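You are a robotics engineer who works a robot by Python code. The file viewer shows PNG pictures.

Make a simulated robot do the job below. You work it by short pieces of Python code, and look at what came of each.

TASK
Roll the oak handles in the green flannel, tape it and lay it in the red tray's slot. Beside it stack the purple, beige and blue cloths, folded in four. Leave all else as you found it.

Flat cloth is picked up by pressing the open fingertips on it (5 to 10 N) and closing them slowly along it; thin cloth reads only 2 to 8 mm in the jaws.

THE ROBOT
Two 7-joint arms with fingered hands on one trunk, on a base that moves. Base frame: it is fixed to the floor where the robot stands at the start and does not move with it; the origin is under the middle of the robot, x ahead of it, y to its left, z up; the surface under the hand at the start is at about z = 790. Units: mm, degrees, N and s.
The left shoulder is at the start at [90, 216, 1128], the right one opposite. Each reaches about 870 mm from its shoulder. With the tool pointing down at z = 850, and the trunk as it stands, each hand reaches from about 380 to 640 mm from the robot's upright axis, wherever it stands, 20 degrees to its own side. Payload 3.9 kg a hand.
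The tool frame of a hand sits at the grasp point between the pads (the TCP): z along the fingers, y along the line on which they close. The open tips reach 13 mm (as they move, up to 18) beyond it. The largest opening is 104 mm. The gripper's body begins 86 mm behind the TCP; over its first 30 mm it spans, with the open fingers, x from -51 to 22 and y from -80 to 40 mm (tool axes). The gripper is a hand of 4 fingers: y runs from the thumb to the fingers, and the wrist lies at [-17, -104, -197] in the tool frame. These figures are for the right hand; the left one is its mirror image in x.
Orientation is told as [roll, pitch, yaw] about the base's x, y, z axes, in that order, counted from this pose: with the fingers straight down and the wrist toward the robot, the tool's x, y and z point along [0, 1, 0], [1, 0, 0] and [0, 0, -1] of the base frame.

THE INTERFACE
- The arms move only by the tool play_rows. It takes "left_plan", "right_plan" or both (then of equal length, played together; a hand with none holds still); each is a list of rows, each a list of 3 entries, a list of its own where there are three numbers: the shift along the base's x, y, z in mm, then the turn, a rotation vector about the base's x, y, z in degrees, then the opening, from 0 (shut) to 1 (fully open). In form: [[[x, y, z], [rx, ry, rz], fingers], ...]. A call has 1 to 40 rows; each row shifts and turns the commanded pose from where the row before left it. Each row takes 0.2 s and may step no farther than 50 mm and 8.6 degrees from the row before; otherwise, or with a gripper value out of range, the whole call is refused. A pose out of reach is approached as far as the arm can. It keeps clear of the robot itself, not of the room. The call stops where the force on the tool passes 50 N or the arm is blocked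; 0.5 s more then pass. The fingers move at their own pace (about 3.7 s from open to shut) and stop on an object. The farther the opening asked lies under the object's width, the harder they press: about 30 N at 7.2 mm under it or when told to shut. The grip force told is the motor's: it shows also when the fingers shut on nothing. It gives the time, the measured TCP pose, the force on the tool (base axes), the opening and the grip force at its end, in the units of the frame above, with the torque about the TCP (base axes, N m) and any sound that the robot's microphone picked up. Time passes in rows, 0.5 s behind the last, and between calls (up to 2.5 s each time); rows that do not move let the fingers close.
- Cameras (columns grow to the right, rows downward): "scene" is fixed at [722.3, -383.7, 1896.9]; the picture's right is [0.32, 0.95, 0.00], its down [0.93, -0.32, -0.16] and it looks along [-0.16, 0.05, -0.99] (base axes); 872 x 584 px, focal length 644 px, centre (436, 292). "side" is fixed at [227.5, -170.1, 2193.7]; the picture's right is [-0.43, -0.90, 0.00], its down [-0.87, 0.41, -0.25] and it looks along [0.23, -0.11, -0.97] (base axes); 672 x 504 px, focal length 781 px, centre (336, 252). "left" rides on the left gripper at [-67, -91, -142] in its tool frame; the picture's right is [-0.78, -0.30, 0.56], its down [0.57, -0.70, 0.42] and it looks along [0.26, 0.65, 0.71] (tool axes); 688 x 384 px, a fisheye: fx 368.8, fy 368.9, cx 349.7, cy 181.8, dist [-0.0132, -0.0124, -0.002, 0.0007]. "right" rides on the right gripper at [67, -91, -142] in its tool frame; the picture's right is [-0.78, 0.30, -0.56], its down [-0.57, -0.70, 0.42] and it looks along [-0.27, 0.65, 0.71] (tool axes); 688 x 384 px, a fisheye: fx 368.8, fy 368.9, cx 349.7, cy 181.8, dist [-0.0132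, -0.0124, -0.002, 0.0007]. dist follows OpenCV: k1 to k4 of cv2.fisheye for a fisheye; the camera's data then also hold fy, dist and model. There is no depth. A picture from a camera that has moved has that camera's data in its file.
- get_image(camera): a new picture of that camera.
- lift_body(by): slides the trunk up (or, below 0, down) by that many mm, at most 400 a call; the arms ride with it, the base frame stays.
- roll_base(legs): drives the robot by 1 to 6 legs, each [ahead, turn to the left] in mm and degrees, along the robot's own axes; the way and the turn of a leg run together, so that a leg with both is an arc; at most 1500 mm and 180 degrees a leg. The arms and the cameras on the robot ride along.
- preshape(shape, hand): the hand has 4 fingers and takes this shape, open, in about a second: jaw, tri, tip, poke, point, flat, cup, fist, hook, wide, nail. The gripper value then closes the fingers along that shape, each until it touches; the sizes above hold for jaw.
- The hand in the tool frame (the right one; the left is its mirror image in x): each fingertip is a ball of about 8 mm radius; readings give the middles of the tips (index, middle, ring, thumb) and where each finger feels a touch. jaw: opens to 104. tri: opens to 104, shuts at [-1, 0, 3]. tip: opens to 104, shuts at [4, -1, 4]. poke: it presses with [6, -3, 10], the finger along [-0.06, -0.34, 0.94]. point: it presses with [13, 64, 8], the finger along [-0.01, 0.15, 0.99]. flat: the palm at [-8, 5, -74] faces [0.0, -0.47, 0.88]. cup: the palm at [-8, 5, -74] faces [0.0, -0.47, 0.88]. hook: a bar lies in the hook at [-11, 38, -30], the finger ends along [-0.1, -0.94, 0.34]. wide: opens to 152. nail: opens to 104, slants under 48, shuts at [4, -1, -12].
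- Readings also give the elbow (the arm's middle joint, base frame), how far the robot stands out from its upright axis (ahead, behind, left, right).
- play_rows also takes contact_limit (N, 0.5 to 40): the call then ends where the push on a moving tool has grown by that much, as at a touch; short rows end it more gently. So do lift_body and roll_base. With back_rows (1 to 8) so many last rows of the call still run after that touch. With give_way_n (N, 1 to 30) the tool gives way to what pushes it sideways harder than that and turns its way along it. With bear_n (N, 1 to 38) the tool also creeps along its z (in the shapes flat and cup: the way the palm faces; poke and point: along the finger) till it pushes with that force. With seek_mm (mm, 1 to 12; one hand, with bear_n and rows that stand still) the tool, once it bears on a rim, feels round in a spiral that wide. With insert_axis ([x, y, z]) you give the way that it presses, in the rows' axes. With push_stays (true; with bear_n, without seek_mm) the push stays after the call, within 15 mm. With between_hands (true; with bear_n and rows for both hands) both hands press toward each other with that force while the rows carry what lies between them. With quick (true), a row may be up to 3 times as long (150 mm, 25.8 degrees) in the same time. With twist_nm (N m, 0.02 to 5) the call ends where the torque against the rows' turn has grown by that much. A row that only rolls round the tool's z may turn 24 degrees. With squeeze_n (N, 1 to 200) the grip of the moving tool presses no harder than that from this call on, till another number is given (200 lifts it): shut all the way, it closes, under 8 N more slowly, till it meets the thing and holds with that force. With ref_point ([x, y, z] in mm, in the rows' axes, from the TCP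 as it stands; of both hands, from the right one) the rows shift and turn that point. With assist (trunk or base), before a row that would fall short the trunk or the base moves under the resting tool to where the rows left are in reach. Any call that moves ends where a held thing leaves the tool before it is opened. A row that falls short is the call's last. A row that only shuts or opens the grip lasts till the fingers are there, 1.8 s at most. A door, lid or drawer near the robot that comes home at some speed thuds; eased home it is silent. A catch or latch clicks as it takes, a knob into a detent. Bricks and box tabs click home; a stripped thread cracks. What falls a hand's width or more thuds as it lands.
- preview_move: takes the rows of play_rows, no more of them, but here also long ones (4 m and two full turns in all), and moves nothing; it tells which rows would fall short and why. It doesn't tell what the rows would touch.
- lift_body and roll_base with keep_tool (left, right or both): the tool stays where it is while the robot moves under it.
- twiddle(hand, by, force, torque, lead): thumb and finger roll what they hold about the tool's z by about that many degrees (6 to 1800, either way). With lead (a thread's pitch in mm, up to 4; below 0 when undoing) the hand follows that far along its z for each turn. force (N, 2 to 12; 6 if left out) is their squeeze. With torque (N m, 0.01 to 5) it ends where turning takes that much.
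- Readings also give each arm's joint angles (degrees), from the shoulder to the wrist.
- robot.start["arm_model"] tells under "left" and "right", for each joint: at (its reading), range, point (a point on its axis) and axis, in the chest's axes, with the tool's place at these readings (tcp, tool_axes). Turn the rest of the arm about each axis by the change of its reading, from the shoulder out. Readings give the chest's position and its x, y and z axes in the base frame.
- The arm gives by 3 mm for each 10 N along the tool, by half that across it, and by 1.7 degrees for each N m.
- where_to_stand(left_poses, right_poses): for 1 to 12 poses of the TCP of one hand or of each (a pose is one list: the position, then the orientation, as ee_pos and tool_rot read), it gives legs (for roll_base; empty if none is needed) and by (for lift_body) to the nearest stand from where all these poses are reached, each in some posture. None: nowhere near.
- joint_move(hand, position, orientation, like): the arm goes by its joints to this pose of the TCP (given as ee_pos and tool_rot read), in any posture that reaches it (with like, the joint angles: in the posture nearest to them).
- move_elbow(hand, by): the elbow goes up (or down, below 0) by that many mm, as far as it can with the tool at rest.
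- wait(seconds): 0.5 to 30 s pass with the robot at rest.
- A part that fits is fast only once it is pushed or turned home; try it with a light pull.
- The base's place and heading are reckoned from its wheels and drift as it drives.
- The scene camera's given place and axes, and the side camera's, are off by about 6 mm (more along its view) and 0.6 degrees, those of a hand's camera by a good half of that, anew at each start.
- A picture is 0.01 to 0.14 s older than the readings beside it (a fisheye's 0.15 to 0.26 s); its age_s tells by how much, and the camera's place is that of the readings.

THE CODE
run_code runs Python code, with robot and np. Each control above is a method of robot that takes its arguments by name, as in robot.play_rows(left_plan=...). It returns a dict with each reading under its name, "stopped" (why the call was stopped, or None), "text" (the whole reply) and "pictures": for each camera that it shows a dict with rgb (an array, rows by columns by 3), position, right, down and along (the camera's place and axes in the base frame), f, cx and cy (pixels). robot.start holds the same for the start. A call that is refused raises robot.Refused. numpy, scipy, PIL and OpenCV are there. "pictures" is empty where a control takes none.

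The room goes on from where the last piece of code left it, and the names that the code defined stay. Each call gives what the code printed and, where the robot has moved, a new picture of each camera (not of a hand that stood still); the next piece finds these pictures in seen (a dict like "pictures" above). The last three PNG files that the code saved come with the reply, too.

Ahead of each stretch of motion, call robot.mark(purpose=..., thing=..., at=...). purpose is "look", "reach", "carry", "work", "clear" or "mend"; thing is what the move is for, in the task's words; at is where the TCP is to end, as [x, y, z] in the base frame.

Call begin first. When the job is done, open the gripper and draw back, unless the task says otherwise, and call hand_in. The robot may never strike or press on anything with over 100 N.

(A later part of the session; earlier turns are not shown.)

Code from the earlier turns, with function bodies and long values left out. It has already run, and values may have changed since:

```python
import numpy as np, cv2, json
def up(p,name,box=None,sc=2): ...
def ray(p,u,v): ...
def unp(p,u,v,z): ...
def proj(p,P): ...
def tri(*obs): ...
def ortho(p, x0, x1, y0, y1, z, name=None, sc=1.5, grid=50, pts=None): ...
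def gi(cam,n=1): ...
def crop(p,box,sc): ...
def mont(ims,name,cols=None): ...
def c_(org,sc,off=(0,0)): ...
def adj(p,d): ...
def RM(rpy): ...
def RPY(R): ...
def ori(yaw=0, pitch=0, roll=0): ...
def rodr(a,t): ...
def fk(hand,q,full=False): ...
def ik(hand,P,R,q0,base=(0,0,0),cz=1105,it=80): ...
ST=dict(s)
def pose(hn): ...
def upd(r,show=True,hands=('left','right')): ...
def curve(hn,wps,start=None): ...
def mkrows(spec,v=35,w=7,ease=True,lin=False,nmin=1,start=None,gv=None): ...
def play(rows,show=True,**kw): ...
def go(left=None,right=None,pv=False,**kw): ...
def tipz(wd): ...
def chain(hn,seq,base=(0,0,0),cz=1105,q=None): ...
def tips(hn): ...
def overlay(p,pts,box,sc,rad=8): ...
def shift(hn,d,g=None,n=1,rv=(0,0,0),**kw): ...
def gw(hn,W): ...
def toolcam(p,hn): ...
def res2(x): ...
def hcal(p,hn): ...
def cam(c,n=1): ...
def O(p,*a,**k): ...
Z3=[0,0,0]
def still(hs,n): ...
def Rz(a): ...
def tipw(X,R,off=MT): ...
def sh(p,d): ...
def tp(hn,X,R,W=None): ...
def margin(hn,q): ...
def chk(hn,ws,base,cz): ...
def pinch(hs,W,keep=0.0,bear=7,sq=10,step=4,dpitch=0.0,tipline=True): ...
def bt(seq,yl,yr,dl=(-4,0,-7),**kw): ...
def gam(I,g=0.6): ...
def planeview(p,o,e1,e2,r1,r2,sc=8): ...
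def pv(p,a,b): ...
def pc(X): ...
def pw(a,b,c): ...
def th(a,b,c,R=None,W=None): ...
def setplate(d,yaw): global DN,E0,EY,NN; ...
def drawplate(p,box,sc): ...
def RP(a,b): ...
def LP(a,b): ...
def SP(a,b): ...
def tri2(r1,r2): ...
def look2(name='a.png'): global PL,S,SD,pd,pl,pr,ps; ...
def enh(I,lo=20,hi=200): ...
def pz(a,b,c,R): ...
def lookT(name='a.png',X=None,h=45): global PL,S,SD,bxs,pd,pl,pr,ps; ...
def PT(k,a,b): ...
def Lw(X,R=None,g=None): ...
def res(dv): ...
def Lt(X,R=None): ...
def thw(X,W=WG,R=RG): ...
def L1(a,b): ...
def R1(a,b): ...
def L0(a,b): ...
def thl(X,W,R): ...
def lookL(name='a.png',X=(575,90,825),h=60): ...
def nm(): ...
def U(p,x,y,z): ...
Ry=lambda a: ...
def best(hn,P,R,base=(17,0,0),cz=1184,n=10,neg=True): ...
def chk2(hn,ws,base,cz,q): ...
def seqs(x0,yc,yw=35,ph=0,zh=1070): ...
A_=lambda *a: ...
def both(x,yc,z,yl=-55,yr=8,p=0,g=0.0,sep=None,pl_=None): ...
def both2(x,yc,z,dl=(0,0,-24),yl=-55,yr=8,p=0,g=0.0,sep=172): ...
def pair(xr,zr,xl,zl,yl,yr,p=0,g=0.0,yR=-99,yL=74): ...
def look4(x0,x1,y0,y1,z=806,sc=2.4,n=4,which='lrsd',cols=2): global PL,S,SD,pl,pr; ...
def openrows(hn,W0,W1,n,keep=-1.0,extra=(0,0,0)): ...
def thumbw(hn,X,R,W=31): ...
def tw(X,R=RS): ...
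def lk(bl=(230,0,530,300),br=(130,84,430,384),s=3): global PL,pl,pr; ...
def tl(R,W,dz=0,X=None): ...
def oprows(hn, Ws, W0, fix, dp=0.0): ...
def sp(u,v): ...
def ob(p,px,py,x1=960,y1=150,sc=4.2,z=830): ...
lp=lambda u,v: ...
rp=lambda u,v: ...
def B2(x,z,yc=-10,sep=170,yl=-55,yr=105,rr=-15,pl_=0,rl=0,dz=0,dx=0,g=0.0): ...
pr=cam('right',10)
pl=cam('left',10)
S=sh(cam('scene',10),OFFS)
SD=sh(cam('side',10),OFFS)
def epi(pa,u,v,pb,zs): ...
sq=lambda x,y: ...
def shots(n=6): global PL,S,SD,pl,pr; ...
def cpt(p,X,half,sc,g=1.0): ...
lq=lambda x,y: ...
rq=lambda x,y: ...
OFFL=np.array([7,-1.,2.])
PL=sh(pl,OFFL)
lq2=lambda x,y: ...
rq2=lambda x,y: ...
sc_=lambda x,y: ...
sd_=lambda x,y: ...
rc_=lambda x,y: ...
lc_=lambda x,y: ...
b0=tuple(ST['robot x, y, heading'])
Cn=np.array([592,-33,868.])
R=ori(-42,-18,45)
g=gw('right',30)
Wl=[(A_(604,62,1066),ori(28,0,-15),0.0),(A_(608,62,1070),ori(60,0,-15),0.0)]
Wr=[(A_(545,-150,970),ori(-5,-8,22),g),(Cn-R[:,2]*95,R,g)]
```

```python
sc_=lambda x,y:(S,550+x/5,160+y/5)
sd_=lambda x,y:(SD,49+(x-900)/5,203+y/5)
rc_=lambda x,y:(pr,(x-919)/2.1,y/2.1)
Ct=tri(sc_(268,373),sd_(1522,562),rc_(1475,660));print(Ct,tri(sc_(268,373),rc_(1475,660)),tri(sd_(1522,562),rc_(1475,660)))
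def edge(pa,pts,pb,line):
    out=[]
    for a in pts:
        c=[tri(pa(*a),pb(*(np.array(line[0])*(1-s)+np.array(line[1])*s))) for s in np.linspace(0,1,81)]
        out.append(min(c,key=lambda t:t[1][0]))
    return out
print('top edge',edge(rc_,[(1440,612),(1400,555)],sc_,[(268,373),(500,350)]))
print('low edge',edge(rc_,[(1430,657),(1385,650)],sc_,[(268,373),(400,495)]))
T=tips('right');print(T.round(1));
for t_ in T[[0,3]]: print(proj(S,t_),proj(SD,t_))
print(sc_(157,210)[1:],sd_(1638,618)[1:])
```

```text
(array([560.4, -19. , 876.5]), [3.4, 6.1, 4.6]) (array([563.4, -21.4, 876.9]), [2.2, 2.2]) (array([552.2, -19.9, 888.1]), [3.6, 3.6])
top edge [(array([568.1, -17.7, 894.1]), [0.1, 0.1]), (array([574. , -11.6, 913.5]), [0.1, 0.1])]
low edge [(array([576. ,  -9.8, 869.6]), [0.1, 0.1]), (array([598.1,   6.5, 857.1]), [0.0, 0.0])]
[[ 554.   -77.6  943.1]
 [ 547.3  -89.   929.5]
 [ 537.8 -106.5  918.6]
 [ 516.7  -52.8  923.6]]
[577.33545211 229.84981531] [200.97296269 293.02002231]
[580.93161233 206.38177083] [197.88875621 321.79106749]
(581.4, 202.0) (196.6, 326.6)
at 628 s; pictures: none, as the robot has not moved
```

```python
OFFS=np.array([1.5,2.5,4.]);shots(4)
Ct=tri(sc_(268,373),sd_(1522,562),rc_(1475,660));print(Ct)
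te=edge(rc_,[(1440,612),(1400,555)],sc_,[(268,373),(500,350)]);le=edge(rc_,[(1430,657),(1385,650)],sc_,[(268,373),(400,495)]);print(te,le)
C0=Ct[0];e1=te[1][0]-C0;e2=le[1][0]-C0
print(np.linalg.norm(e1),np.linalg.norm(e2),np.degrees(np.arccos(e1@e2/np.linalg.norm(e1)/np.linalg.norm(e2))))
e1/=np.linalg.norm(e1);e2/=np.linalg.norm(e2);n_=np.cross(e2,e1);n_/=np.linalg.norm(n_);print(e1,e2,n_,pose('right')[1].T)
```

```text
(array([566.5, -20.6, 870.7]), [2.4, 4.2, 3.1])
[(array([573.8, -17.6, 889. ]), [0.1, 0.1]), (array([579.9, -11. , 909.1]), [0.1, 0.1])] [(array([583.6,  -9.3, 862. ]), [0.1, 0.1]), (array([606.5,   7.6, 849.1]), [0.0, 0.0])]
41.788515168644096 53.49579422721006 90.58232020127389
[0.32066227 0.22972819 0.91891276] [ 0.74772233  0.52714424 -0.40377006] [ 0.57718675 -0.81660759  0.00273777] [[ 0.30637192  0.66782413  0.67834149]
 [ 0.70566096 -0.6376136   0.30901699]
 [ 0.63888877  0.38400497 -0.66660432]]
at 628 s; pictures: none, as the robot has not moved
```

```python
R=ori(-52,0,56);g=gw('right',28)
Pc=C0+15*e1+13*e2-3*R[:,2];print(Pc)
Wr=[(Pc-R[:,2]*45,R,g)]
go(right=Wr+[(Pc,R,g)],pv=True)
go(right=Wr,v=14,w=4)
shots(6)
mont([gam(crop(pr,(180,150,420,384),3.8),0.8),cpt(SD,Pc,40,11,1.0)],nm(),2)
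print(proj(pr,C0),proj(pr,Pc))
```

```text
[579.07045275 -11.83242145 880.91225941]
6 rows: every row is in reach
right fingertips at the last pose, as now bent (base frame): [[600.0, -25.0, 886.0], [590.0, -31.0, 869.0], [579.0, -42.0, 854.0], [566.0, 9.0, 879.0]]
t 630.1 stopped: None base [-0.3, -1.3, 0.4] chest z 1183.2
  right [549.4, -33.8, 905.9] [55.9, 0.2, -51.6] F [-0.2, 0.1, -1.5] w 29.9 gf 0.0 elb [229.0, -383.0, 990.0] q [29, 42, -69, 119, -23, -81, 157]
   | right joints allow a turn about the tool's z of: [90.0, -260.0]
(125, 267, 205, 347) 11
[331.50570937 285.29102284] [303.09943988 272.55817207]
at 630 s; pictures: scene, right, side, p123.png
```

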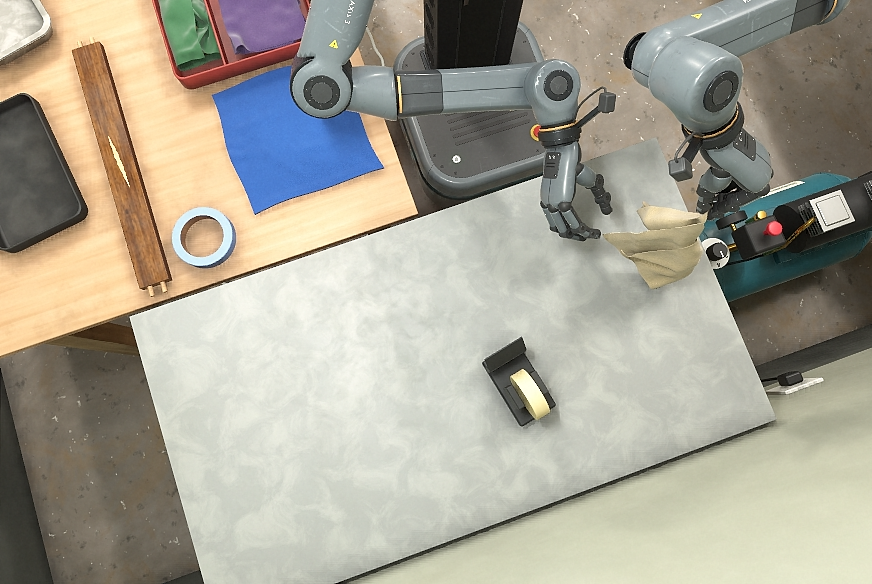

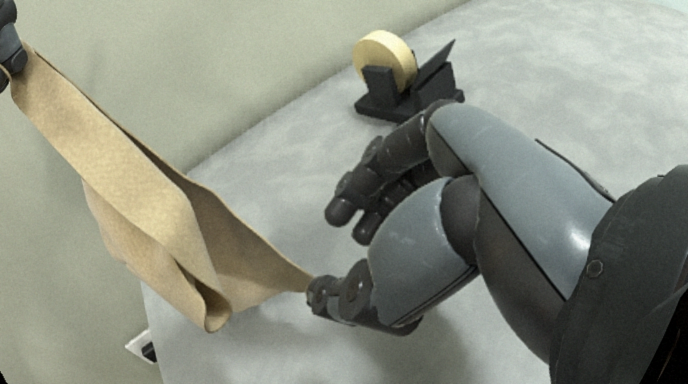

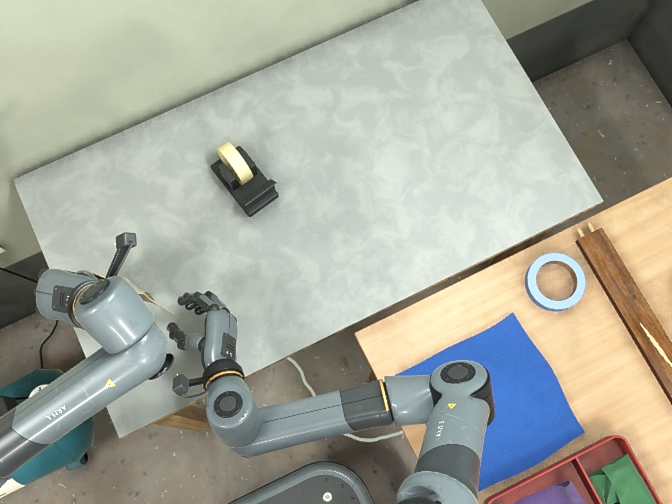

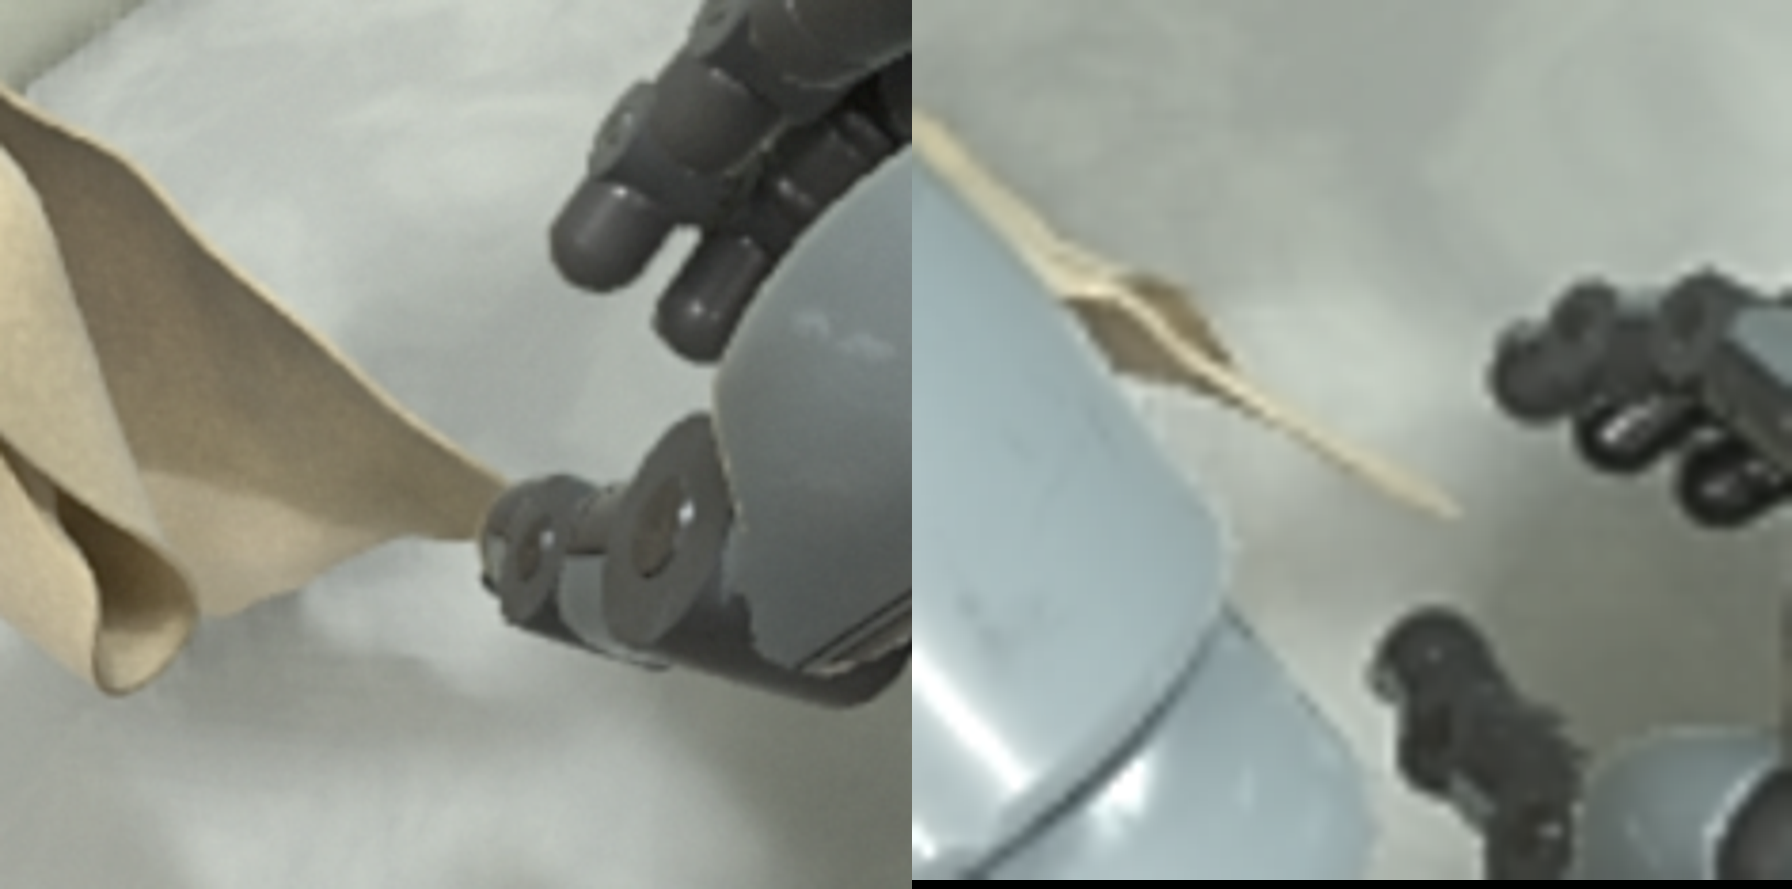

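```python
go(right=[(Pc+[-1,1,-1],R,g)],v=9)
shots(4);a=gam(crop(pr,(220,150,420,350),4.4),0.8)
rows=[[Z3,Z3,gw('right',w_)] for w_ in(24,19,14)]+[[Z3,Z3,0.0]]*8
play({'right_plan':rows},squeeze_n=15)
shots(4)
mont([a,gam(crop(pr,(220,150,420,350),4.4),0.8)],nm(),2)
```

```text
t 631.8 stopped: None base [-0.3, -1.3, 0.4] chest z 1182.7
  right [578.5, -11.6, 880.2] [56.1, -0.2, -52.1] F [-0.1, 0.2, -1.4] w 29.9 gf 0.1 elb [223.0, -342.7, 959.1] q [26, 33, -65, 108, -27, -76, 154]
   | right joints allow a turn about the tool's z of: [80.0, -250.0]
t 636.0 stopped: None base [-0.3, -1.3, 0.4] chest z 1182.7
  right [578.3, -11.8, 880.3] [56.1, -0.1, -52.1] F [0.0, 0.4, -1.3] w 0.0 gf 15.0 elb [223.0, -342.7, 959.1] q [26, 33, -65, 108, -27, -76, 154]
   | left_mean force: [-0.45, -0.18, -0.47]
   | right_mean force: [0.0, 0.18, -1.37]
   | right joints allow a turn about the tool's z of: [80.0, -250.0]
at 636 s; pictures: scene, right, side, p124.png
```

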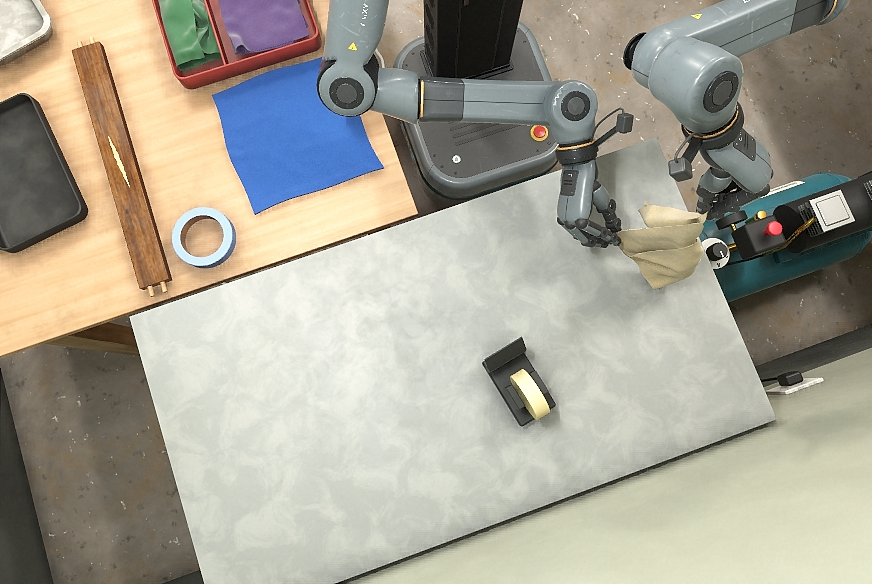

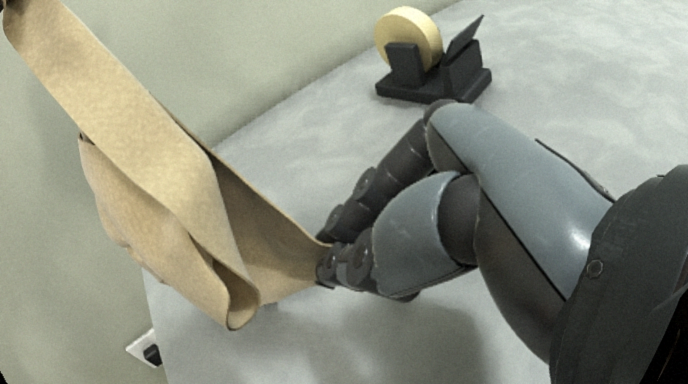

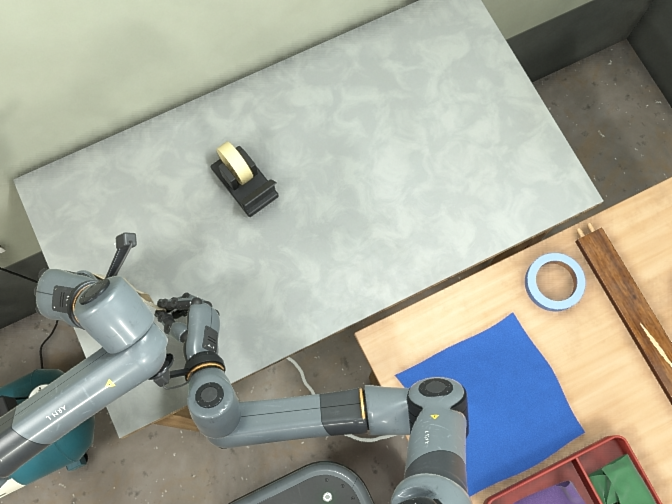

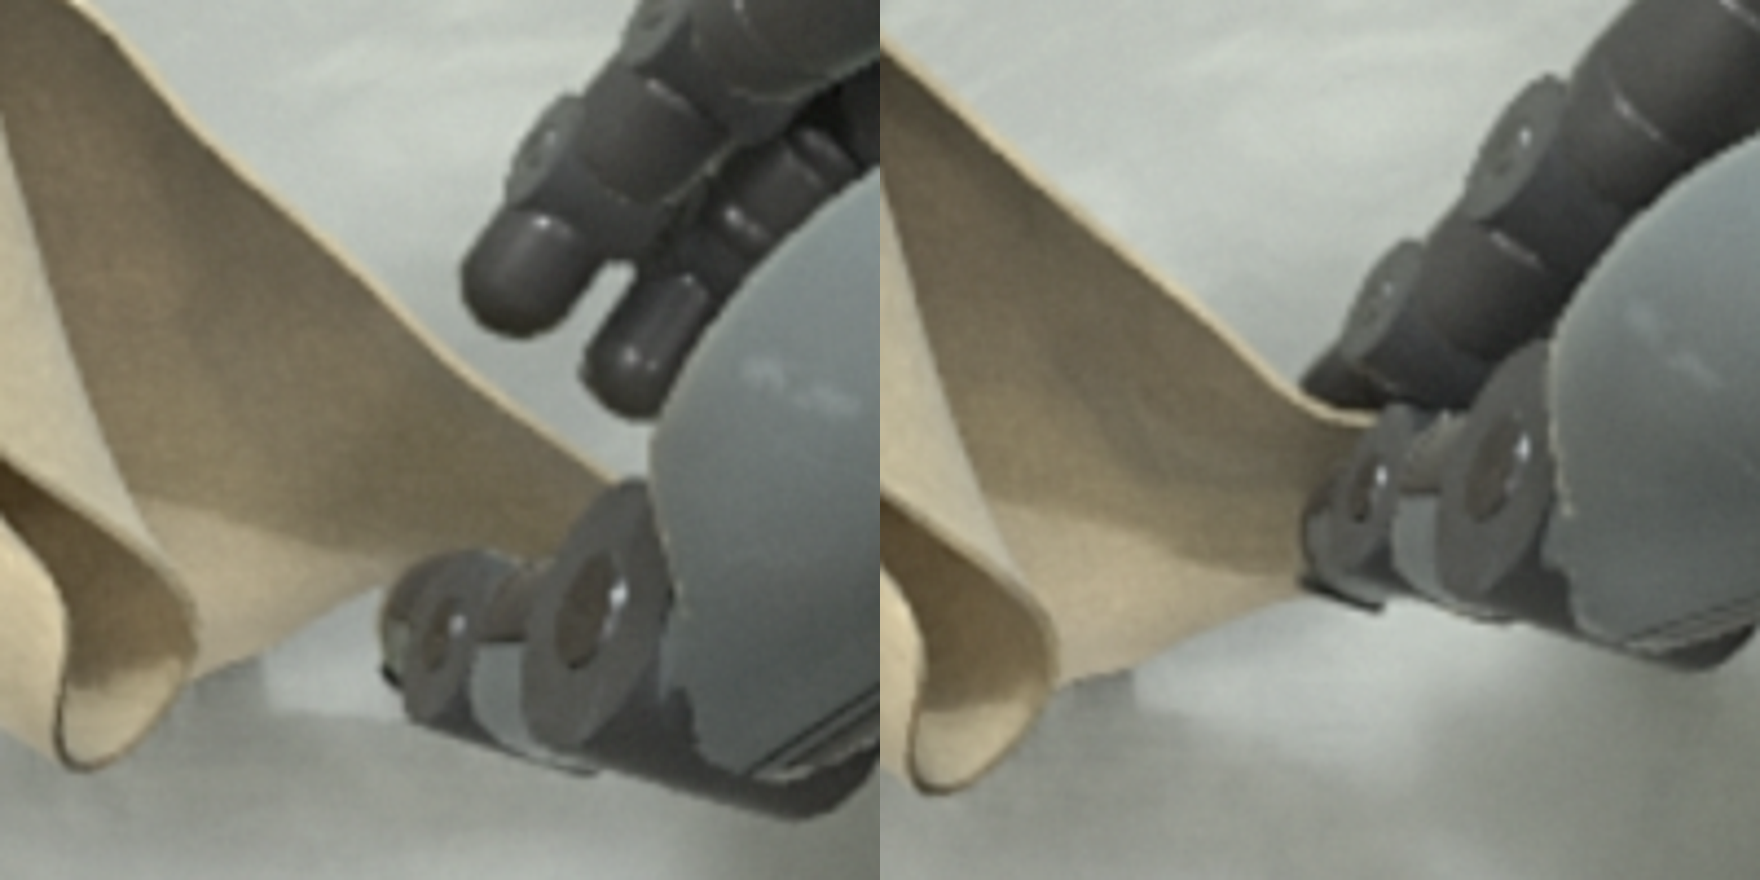

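```python
robot.mark(purpose="mend",thing="beige cloth (open it out again)",at=[600,-120,1060])
Wl=[(A_(600,76,1068),ori(35,0,-10),0.0),(A_(596,96,1062),ori(12,0,-4),0.0),(A_(593,101,1058),ori(0,0,0),0.0)]
Wr=[(A_(585,-78,950),ori(-35,0,38),0.0),(A_(595,-108,1010),ori(-15,0,18),0.0),(A_(600,-120,1060),ori(0,0,0),0.0)]
go(left=Wl,right=Wr,pv=True)
go(left=Wl,right=Wr,v=16,w=4.5)
shots(3);shots(6)
mont([gam(crop(pl,(200,0,688,384),1.9),1.1),gam(crop(pr,(0,0,488,384),1.9),0.8)],nm(),2)
mont([cpt(S,(610,-10,930),110,4,1.2),cpt(SD,(610,-10,930),110,4,1.2)],nm(),2)
```

```text
13 rows: every row is in reach
left fingertips at the last pose, as now bent (base frame): [[596.0, 94.0, 1054.0], [593.0, 112.0, 1055.0], [593.0, 130.0, 1058.0], [587.0, 102.0, 1055.0]]
right fingertips at the last pose, as now bent (base frame): [[605.0, -113.0, 1055.0], [604.0, -131.0, 1055.0], [600.0, -149.0, 1060.0], [591.0, -120.0, 1056.0]]
t 640.2 stopped: None base [-0.3, -1.3, 0.4] chest z 1182.7
  left [592.7, 101.3, 1058.3] [-0.5, -0.1, 0.2] F [-0.2, -0.2, -0.3] w 0.0 gf 22.3 elb [305.0, 417.1, 1211.0] q [75, 64, -65, 120, 58, -80, 75]
  right [599.8, -119.7, 1059.7] [0.1, -0.2, 0.0] F [-0.1, -0.2, -0.1] w 0.0 gf 15.4 elb [304.0, -418.9, 1165.9] q [63, 61, -51, 120, 54, -86, 68]
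   | left joints allow a turn about the tool's z of: [210.0, -60.0]
   | right joints allow a turn about the tool's z of: [70.0, -210.0]
(519, 137, 739, 357) 4
(41, 176, 261, 396) 4
at 641 s; pictures: scene, right, left, side, p125.png, p126.png
```

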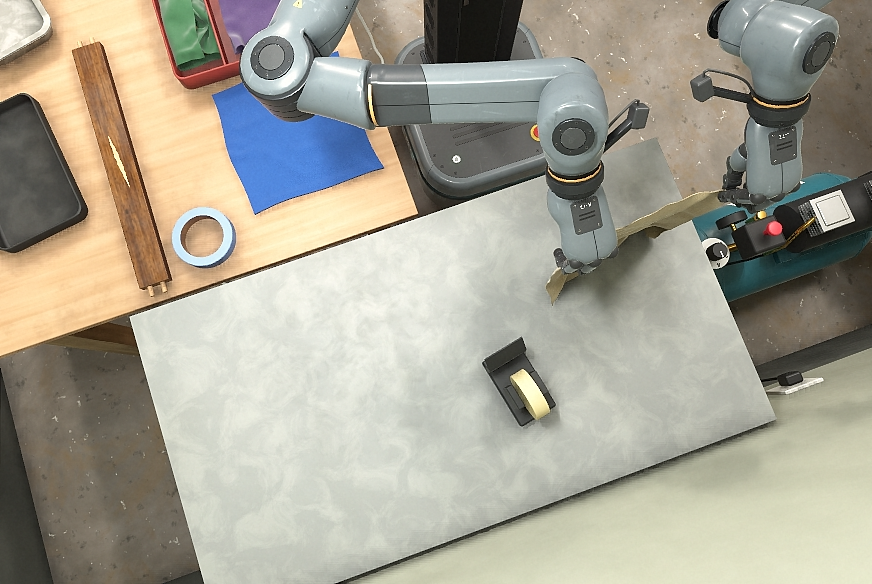

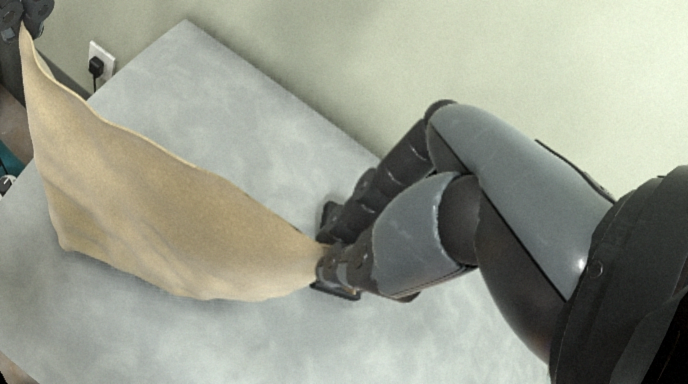

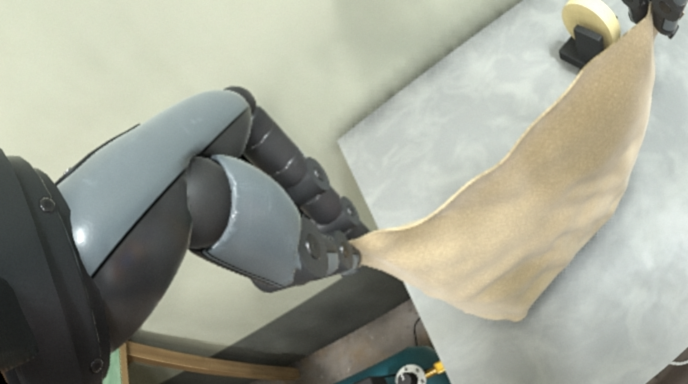

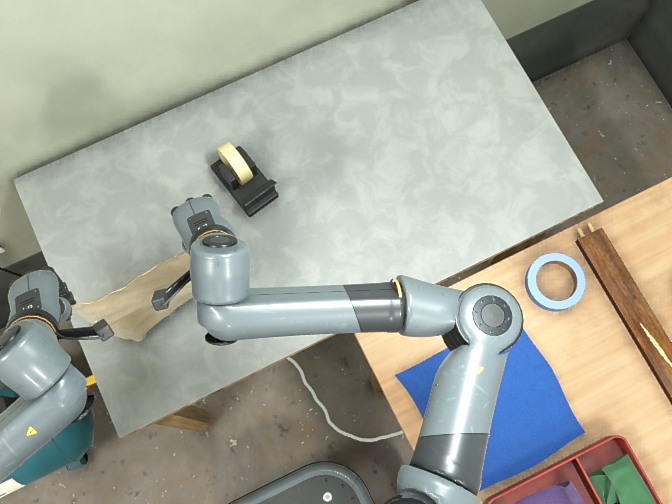

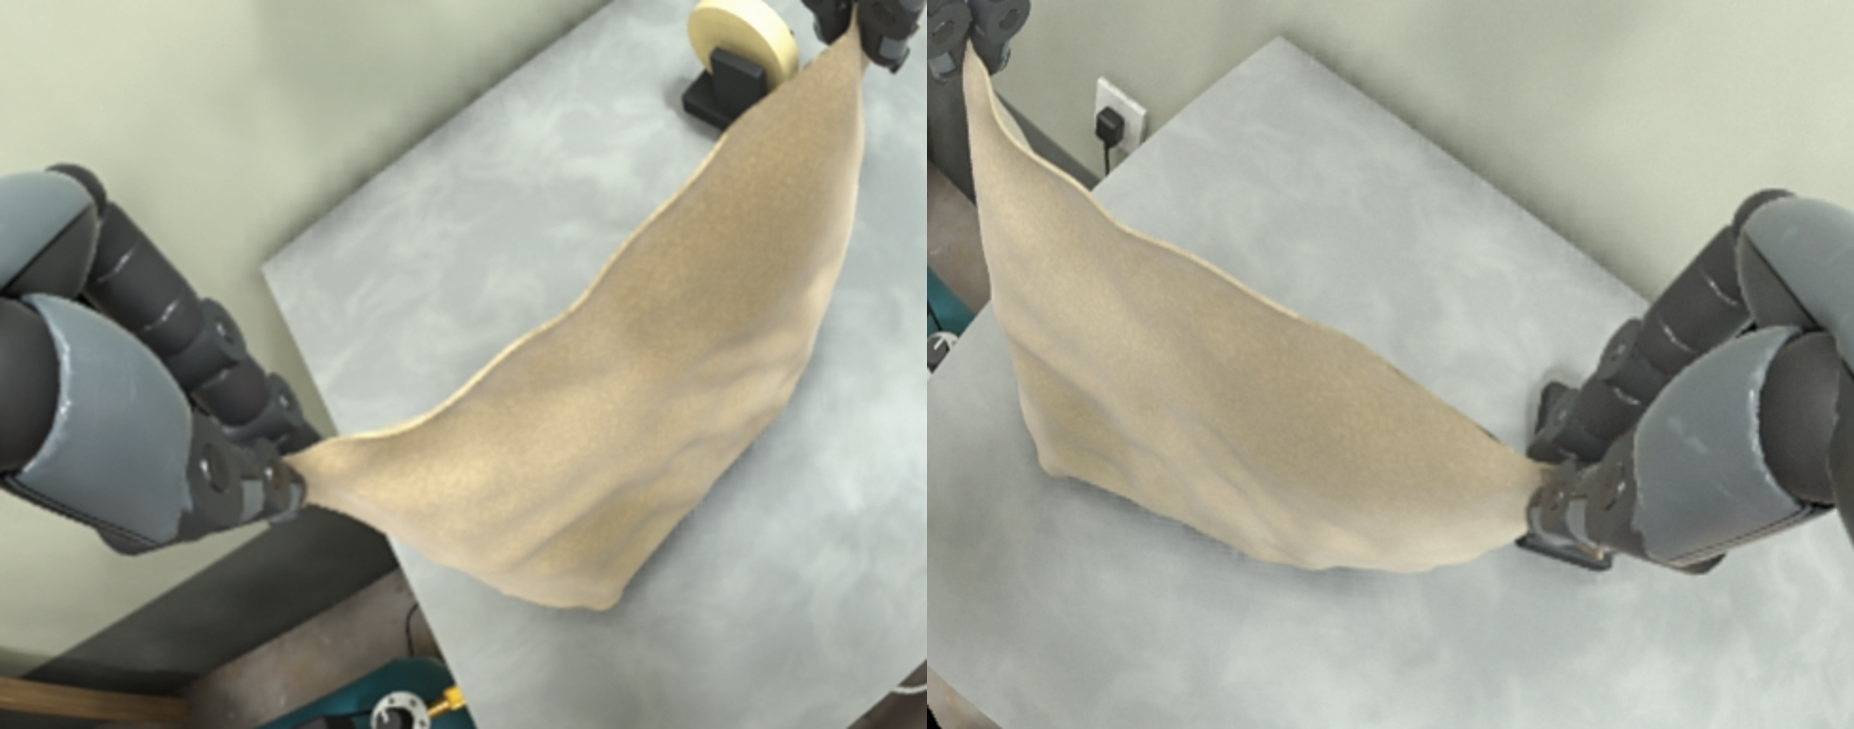

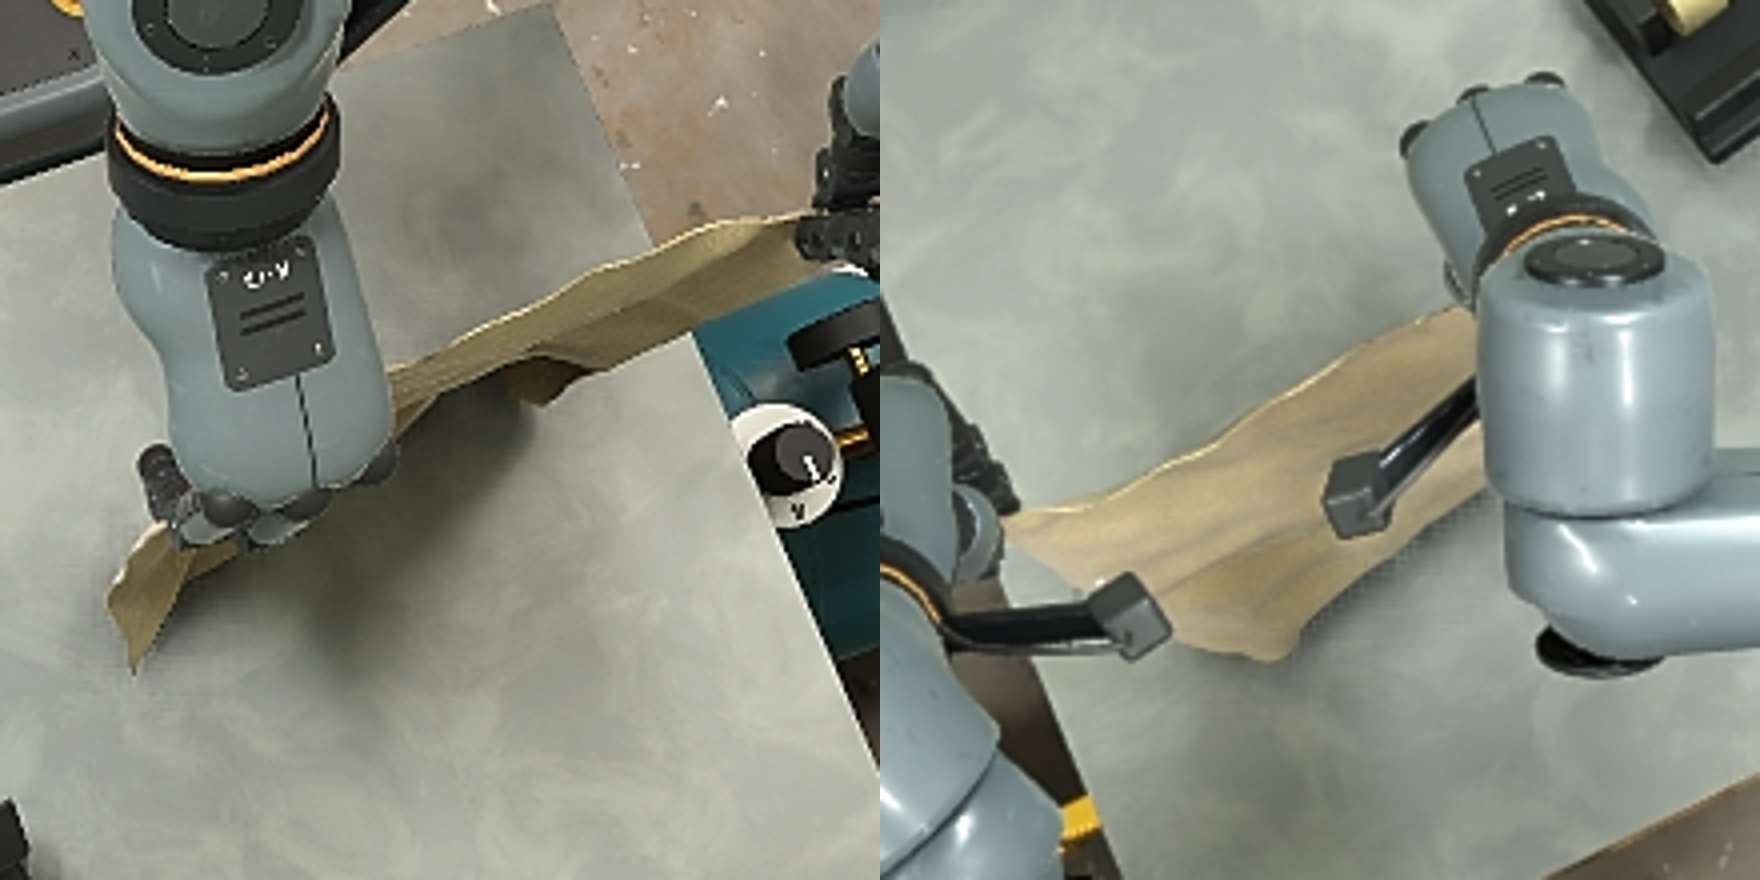

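```python
sc_=lambda x,y:(S,519+x/4,137+y/4)
sd_=lambda x,y:(SD,41+(x-880)/4,176+y/4)
print('bottom-left hinge',tri((PL,200+612/1.9,605/1.9),(pr,(1047-927)/1.9,473/1.9)),tri((PL,200+612/1.9,605/1.9),sd_(1285,658)))
print([unp(*sc_(133,675),z).round() for z in(806,820,840)],[unp(*sc_(545,405),z).round() for z in(806,820,840)])
def B3(x,z,yc=-2,sep=222,p=0,yl=0,yr=0,dx=0,dz=0,g=0.0):
    return (A_(x+dx,yc+sep/2,z+dz)-OFFL,ori(yl,p,0),g),(A_(x,yc-sep/2,z),ori(yr,p,0),g)
ws=[B3(x,z) for x,z in((650,1075),(700,1072),(692,1050),(655,1040),(610,1022),(560,985),(520,930),(560,895),(630,830))]
print(chk2('right',[w[1] for w in ws],b0,1182.4,ST['right_joint angles']))
print(chk2('left',[w[0] for w in ws],b0,1182.4,ST['left_joint angles']))
go(left=[w[0] for w in ws],right=[w[1] for w in ws],pv=True)
mont([O(S,640,860,-320,-100,830,sc=3.5,grid=25),O(SD,640,860,-320,-100,830,sc=3.5,grid=25)],nm(),2)
```

```text
bottom-left hinge (array([565.9,  60.8, 804.9]), [3.1, 3.1]) (array([577.5,  66.5, 744. ]), [1.7, 1.7])
[array([ 649., -128.,  806.]), array([ 650., -131.,  820.]), array([ 651., -135.,  840.])] [array([594.,  86., 806.]), array([596.,  80., 820.]), array([598.,  71., 840.])]
['e0 m37 j6 -77', 'e0 m44 j6 -71', 'e0 m46 j6 -69', 'e0 m38 j6 -70', 'e0 m27 j6 -71', 'e0 m16 j6 -73', 'e0 m11 j6 -74', 'e0 m22 j6 -71', 'e0 m44 j6 -62']
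['e0 m36 j6 -74', 'e0 m45 j6 -70', 'e0 m46 j6 -69', 'e0 m37 j6 -70', 'e0 m26 j6 -71', 'e0 m16 j6 -73', 'e0 m11 j6 -75', 'e0 m22 j6 -71', 'e0 m43 j6 -63']
16 rows: every row is in reach
left fingertips at the last pose, as now bent (base frame): [[625.0, 103.0, 824.0], [626.0, 121.0, 824.0], [623.0, 139.0, 828.0], [618.0, 113.0, 825.0]]
right fingertips at the last pose, as now bent (base frame): [[635.0, -106.0, 825.0], [633.0, -124.0, 825.0], [630.0, -142.0, 830.0], [621.0, -113.0, 826.0]]
at 641 s; pictures: scene, side, p127.png
```

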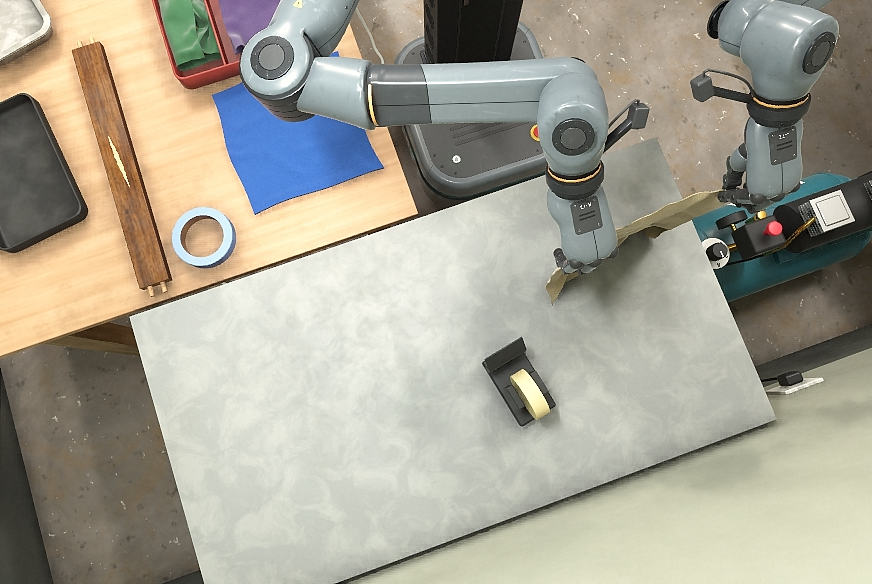

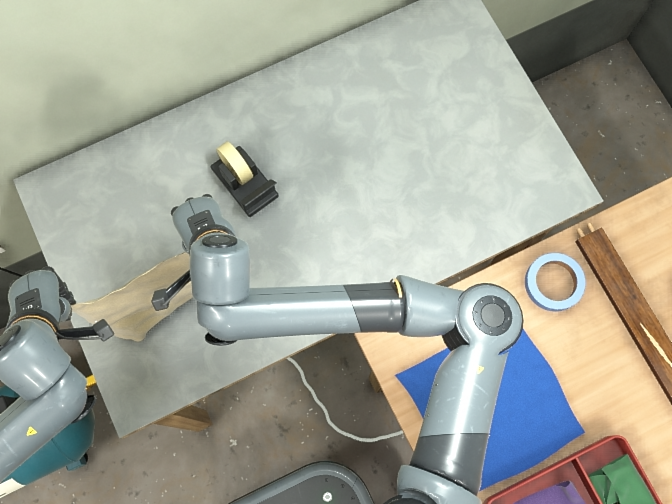

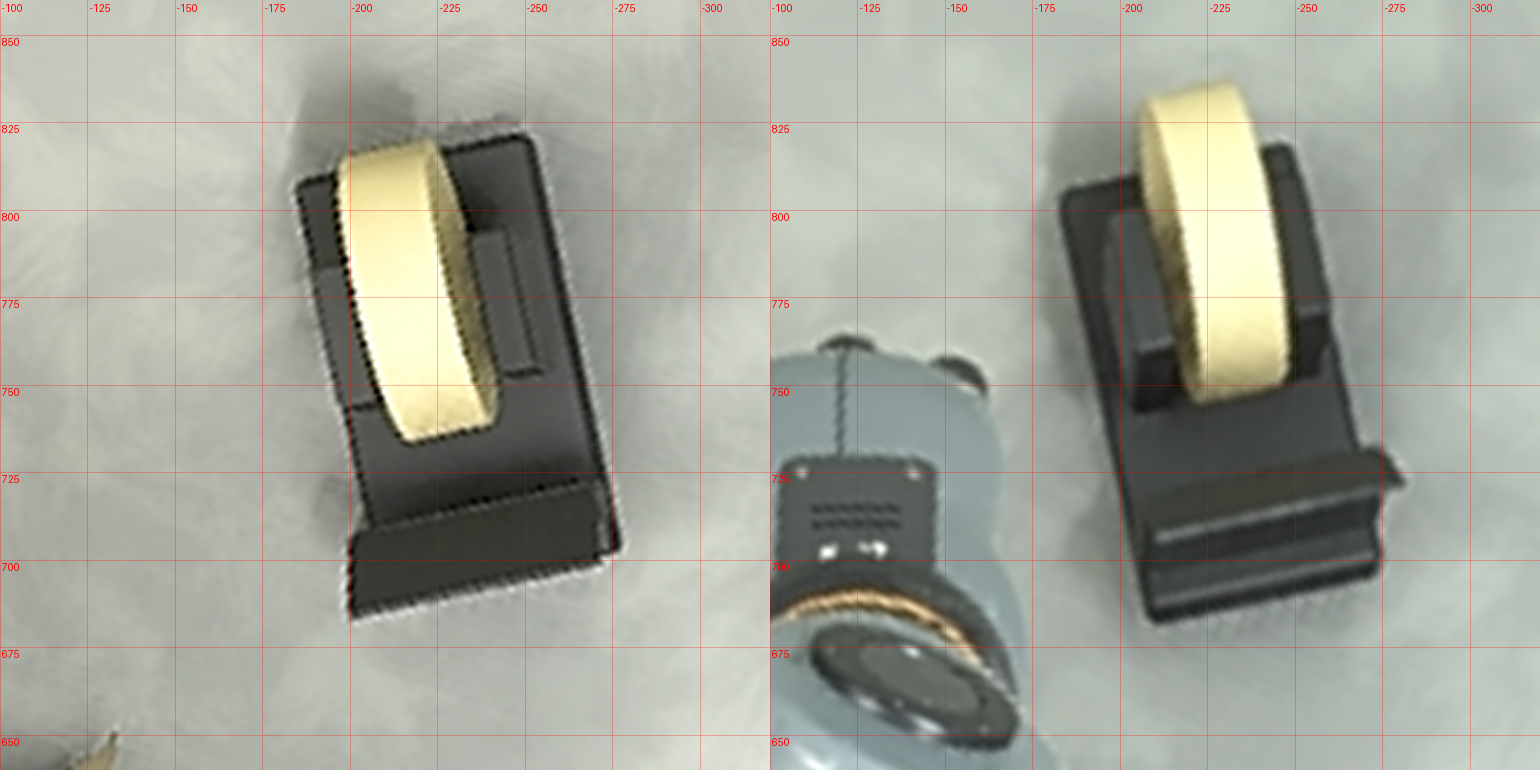

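```python
robot.mark(purpose="mend",thing="beige cloth (lay and refold)",at=[590,-113,1005])
ws=[B3(x,z,yc=yc,sep=s) for x,z,yc,s in((612,1078,-8,221),(670,1082,-4,224),(722,1080,-2,226))]
go(left=[w[0] for w in ws],right=[w[1] for w in ws],v=11)
shots(2);shots(4)
mont([gam(crop(pl,(200,0,688,384),1.9),1.1),gam(crop(pr,(0,0,488,384),1.9),0.8)],nm(),2)
mont([cpt(S,(720,-10,930),110,4,1.2),cpt(SD,(720,-10,930),110,4,1.2)],nm(),2)
```

```text
t 643.9 stopped: None base [-0.3, -1.3, 0.4] chest z 1183.6
  left [715.9, 111.8, 1077.8] [-0.1, -0.1, 0.3] F [-0.4, -0.2, -0.5] w 0.0 gf 22.4 elb [348.2, 356.0, 1215.9] q [82, 50, -67, 89, 62, -73, 58]
  right [722.8, -115.3, 1080.4] [-0.1, 0.1, 0.0] F [-0.1, 0.0, -0.2] w 0.0 gf 15.5 elb [357.0, -347.0, 1181.2] q [74, 47, -55, 87, 55, -79, 53]
   | left joints allow a turn about the tool's z of: [80.0, -50.0]
   | right joints allow a turn about the tool's z of: [50.0, -80.0]
(545, 204, 765, 424) 4
(16, 118, 236, 338) 4
at 645 s; pictures: scene, right, left, side, p128.png, p129.png
```

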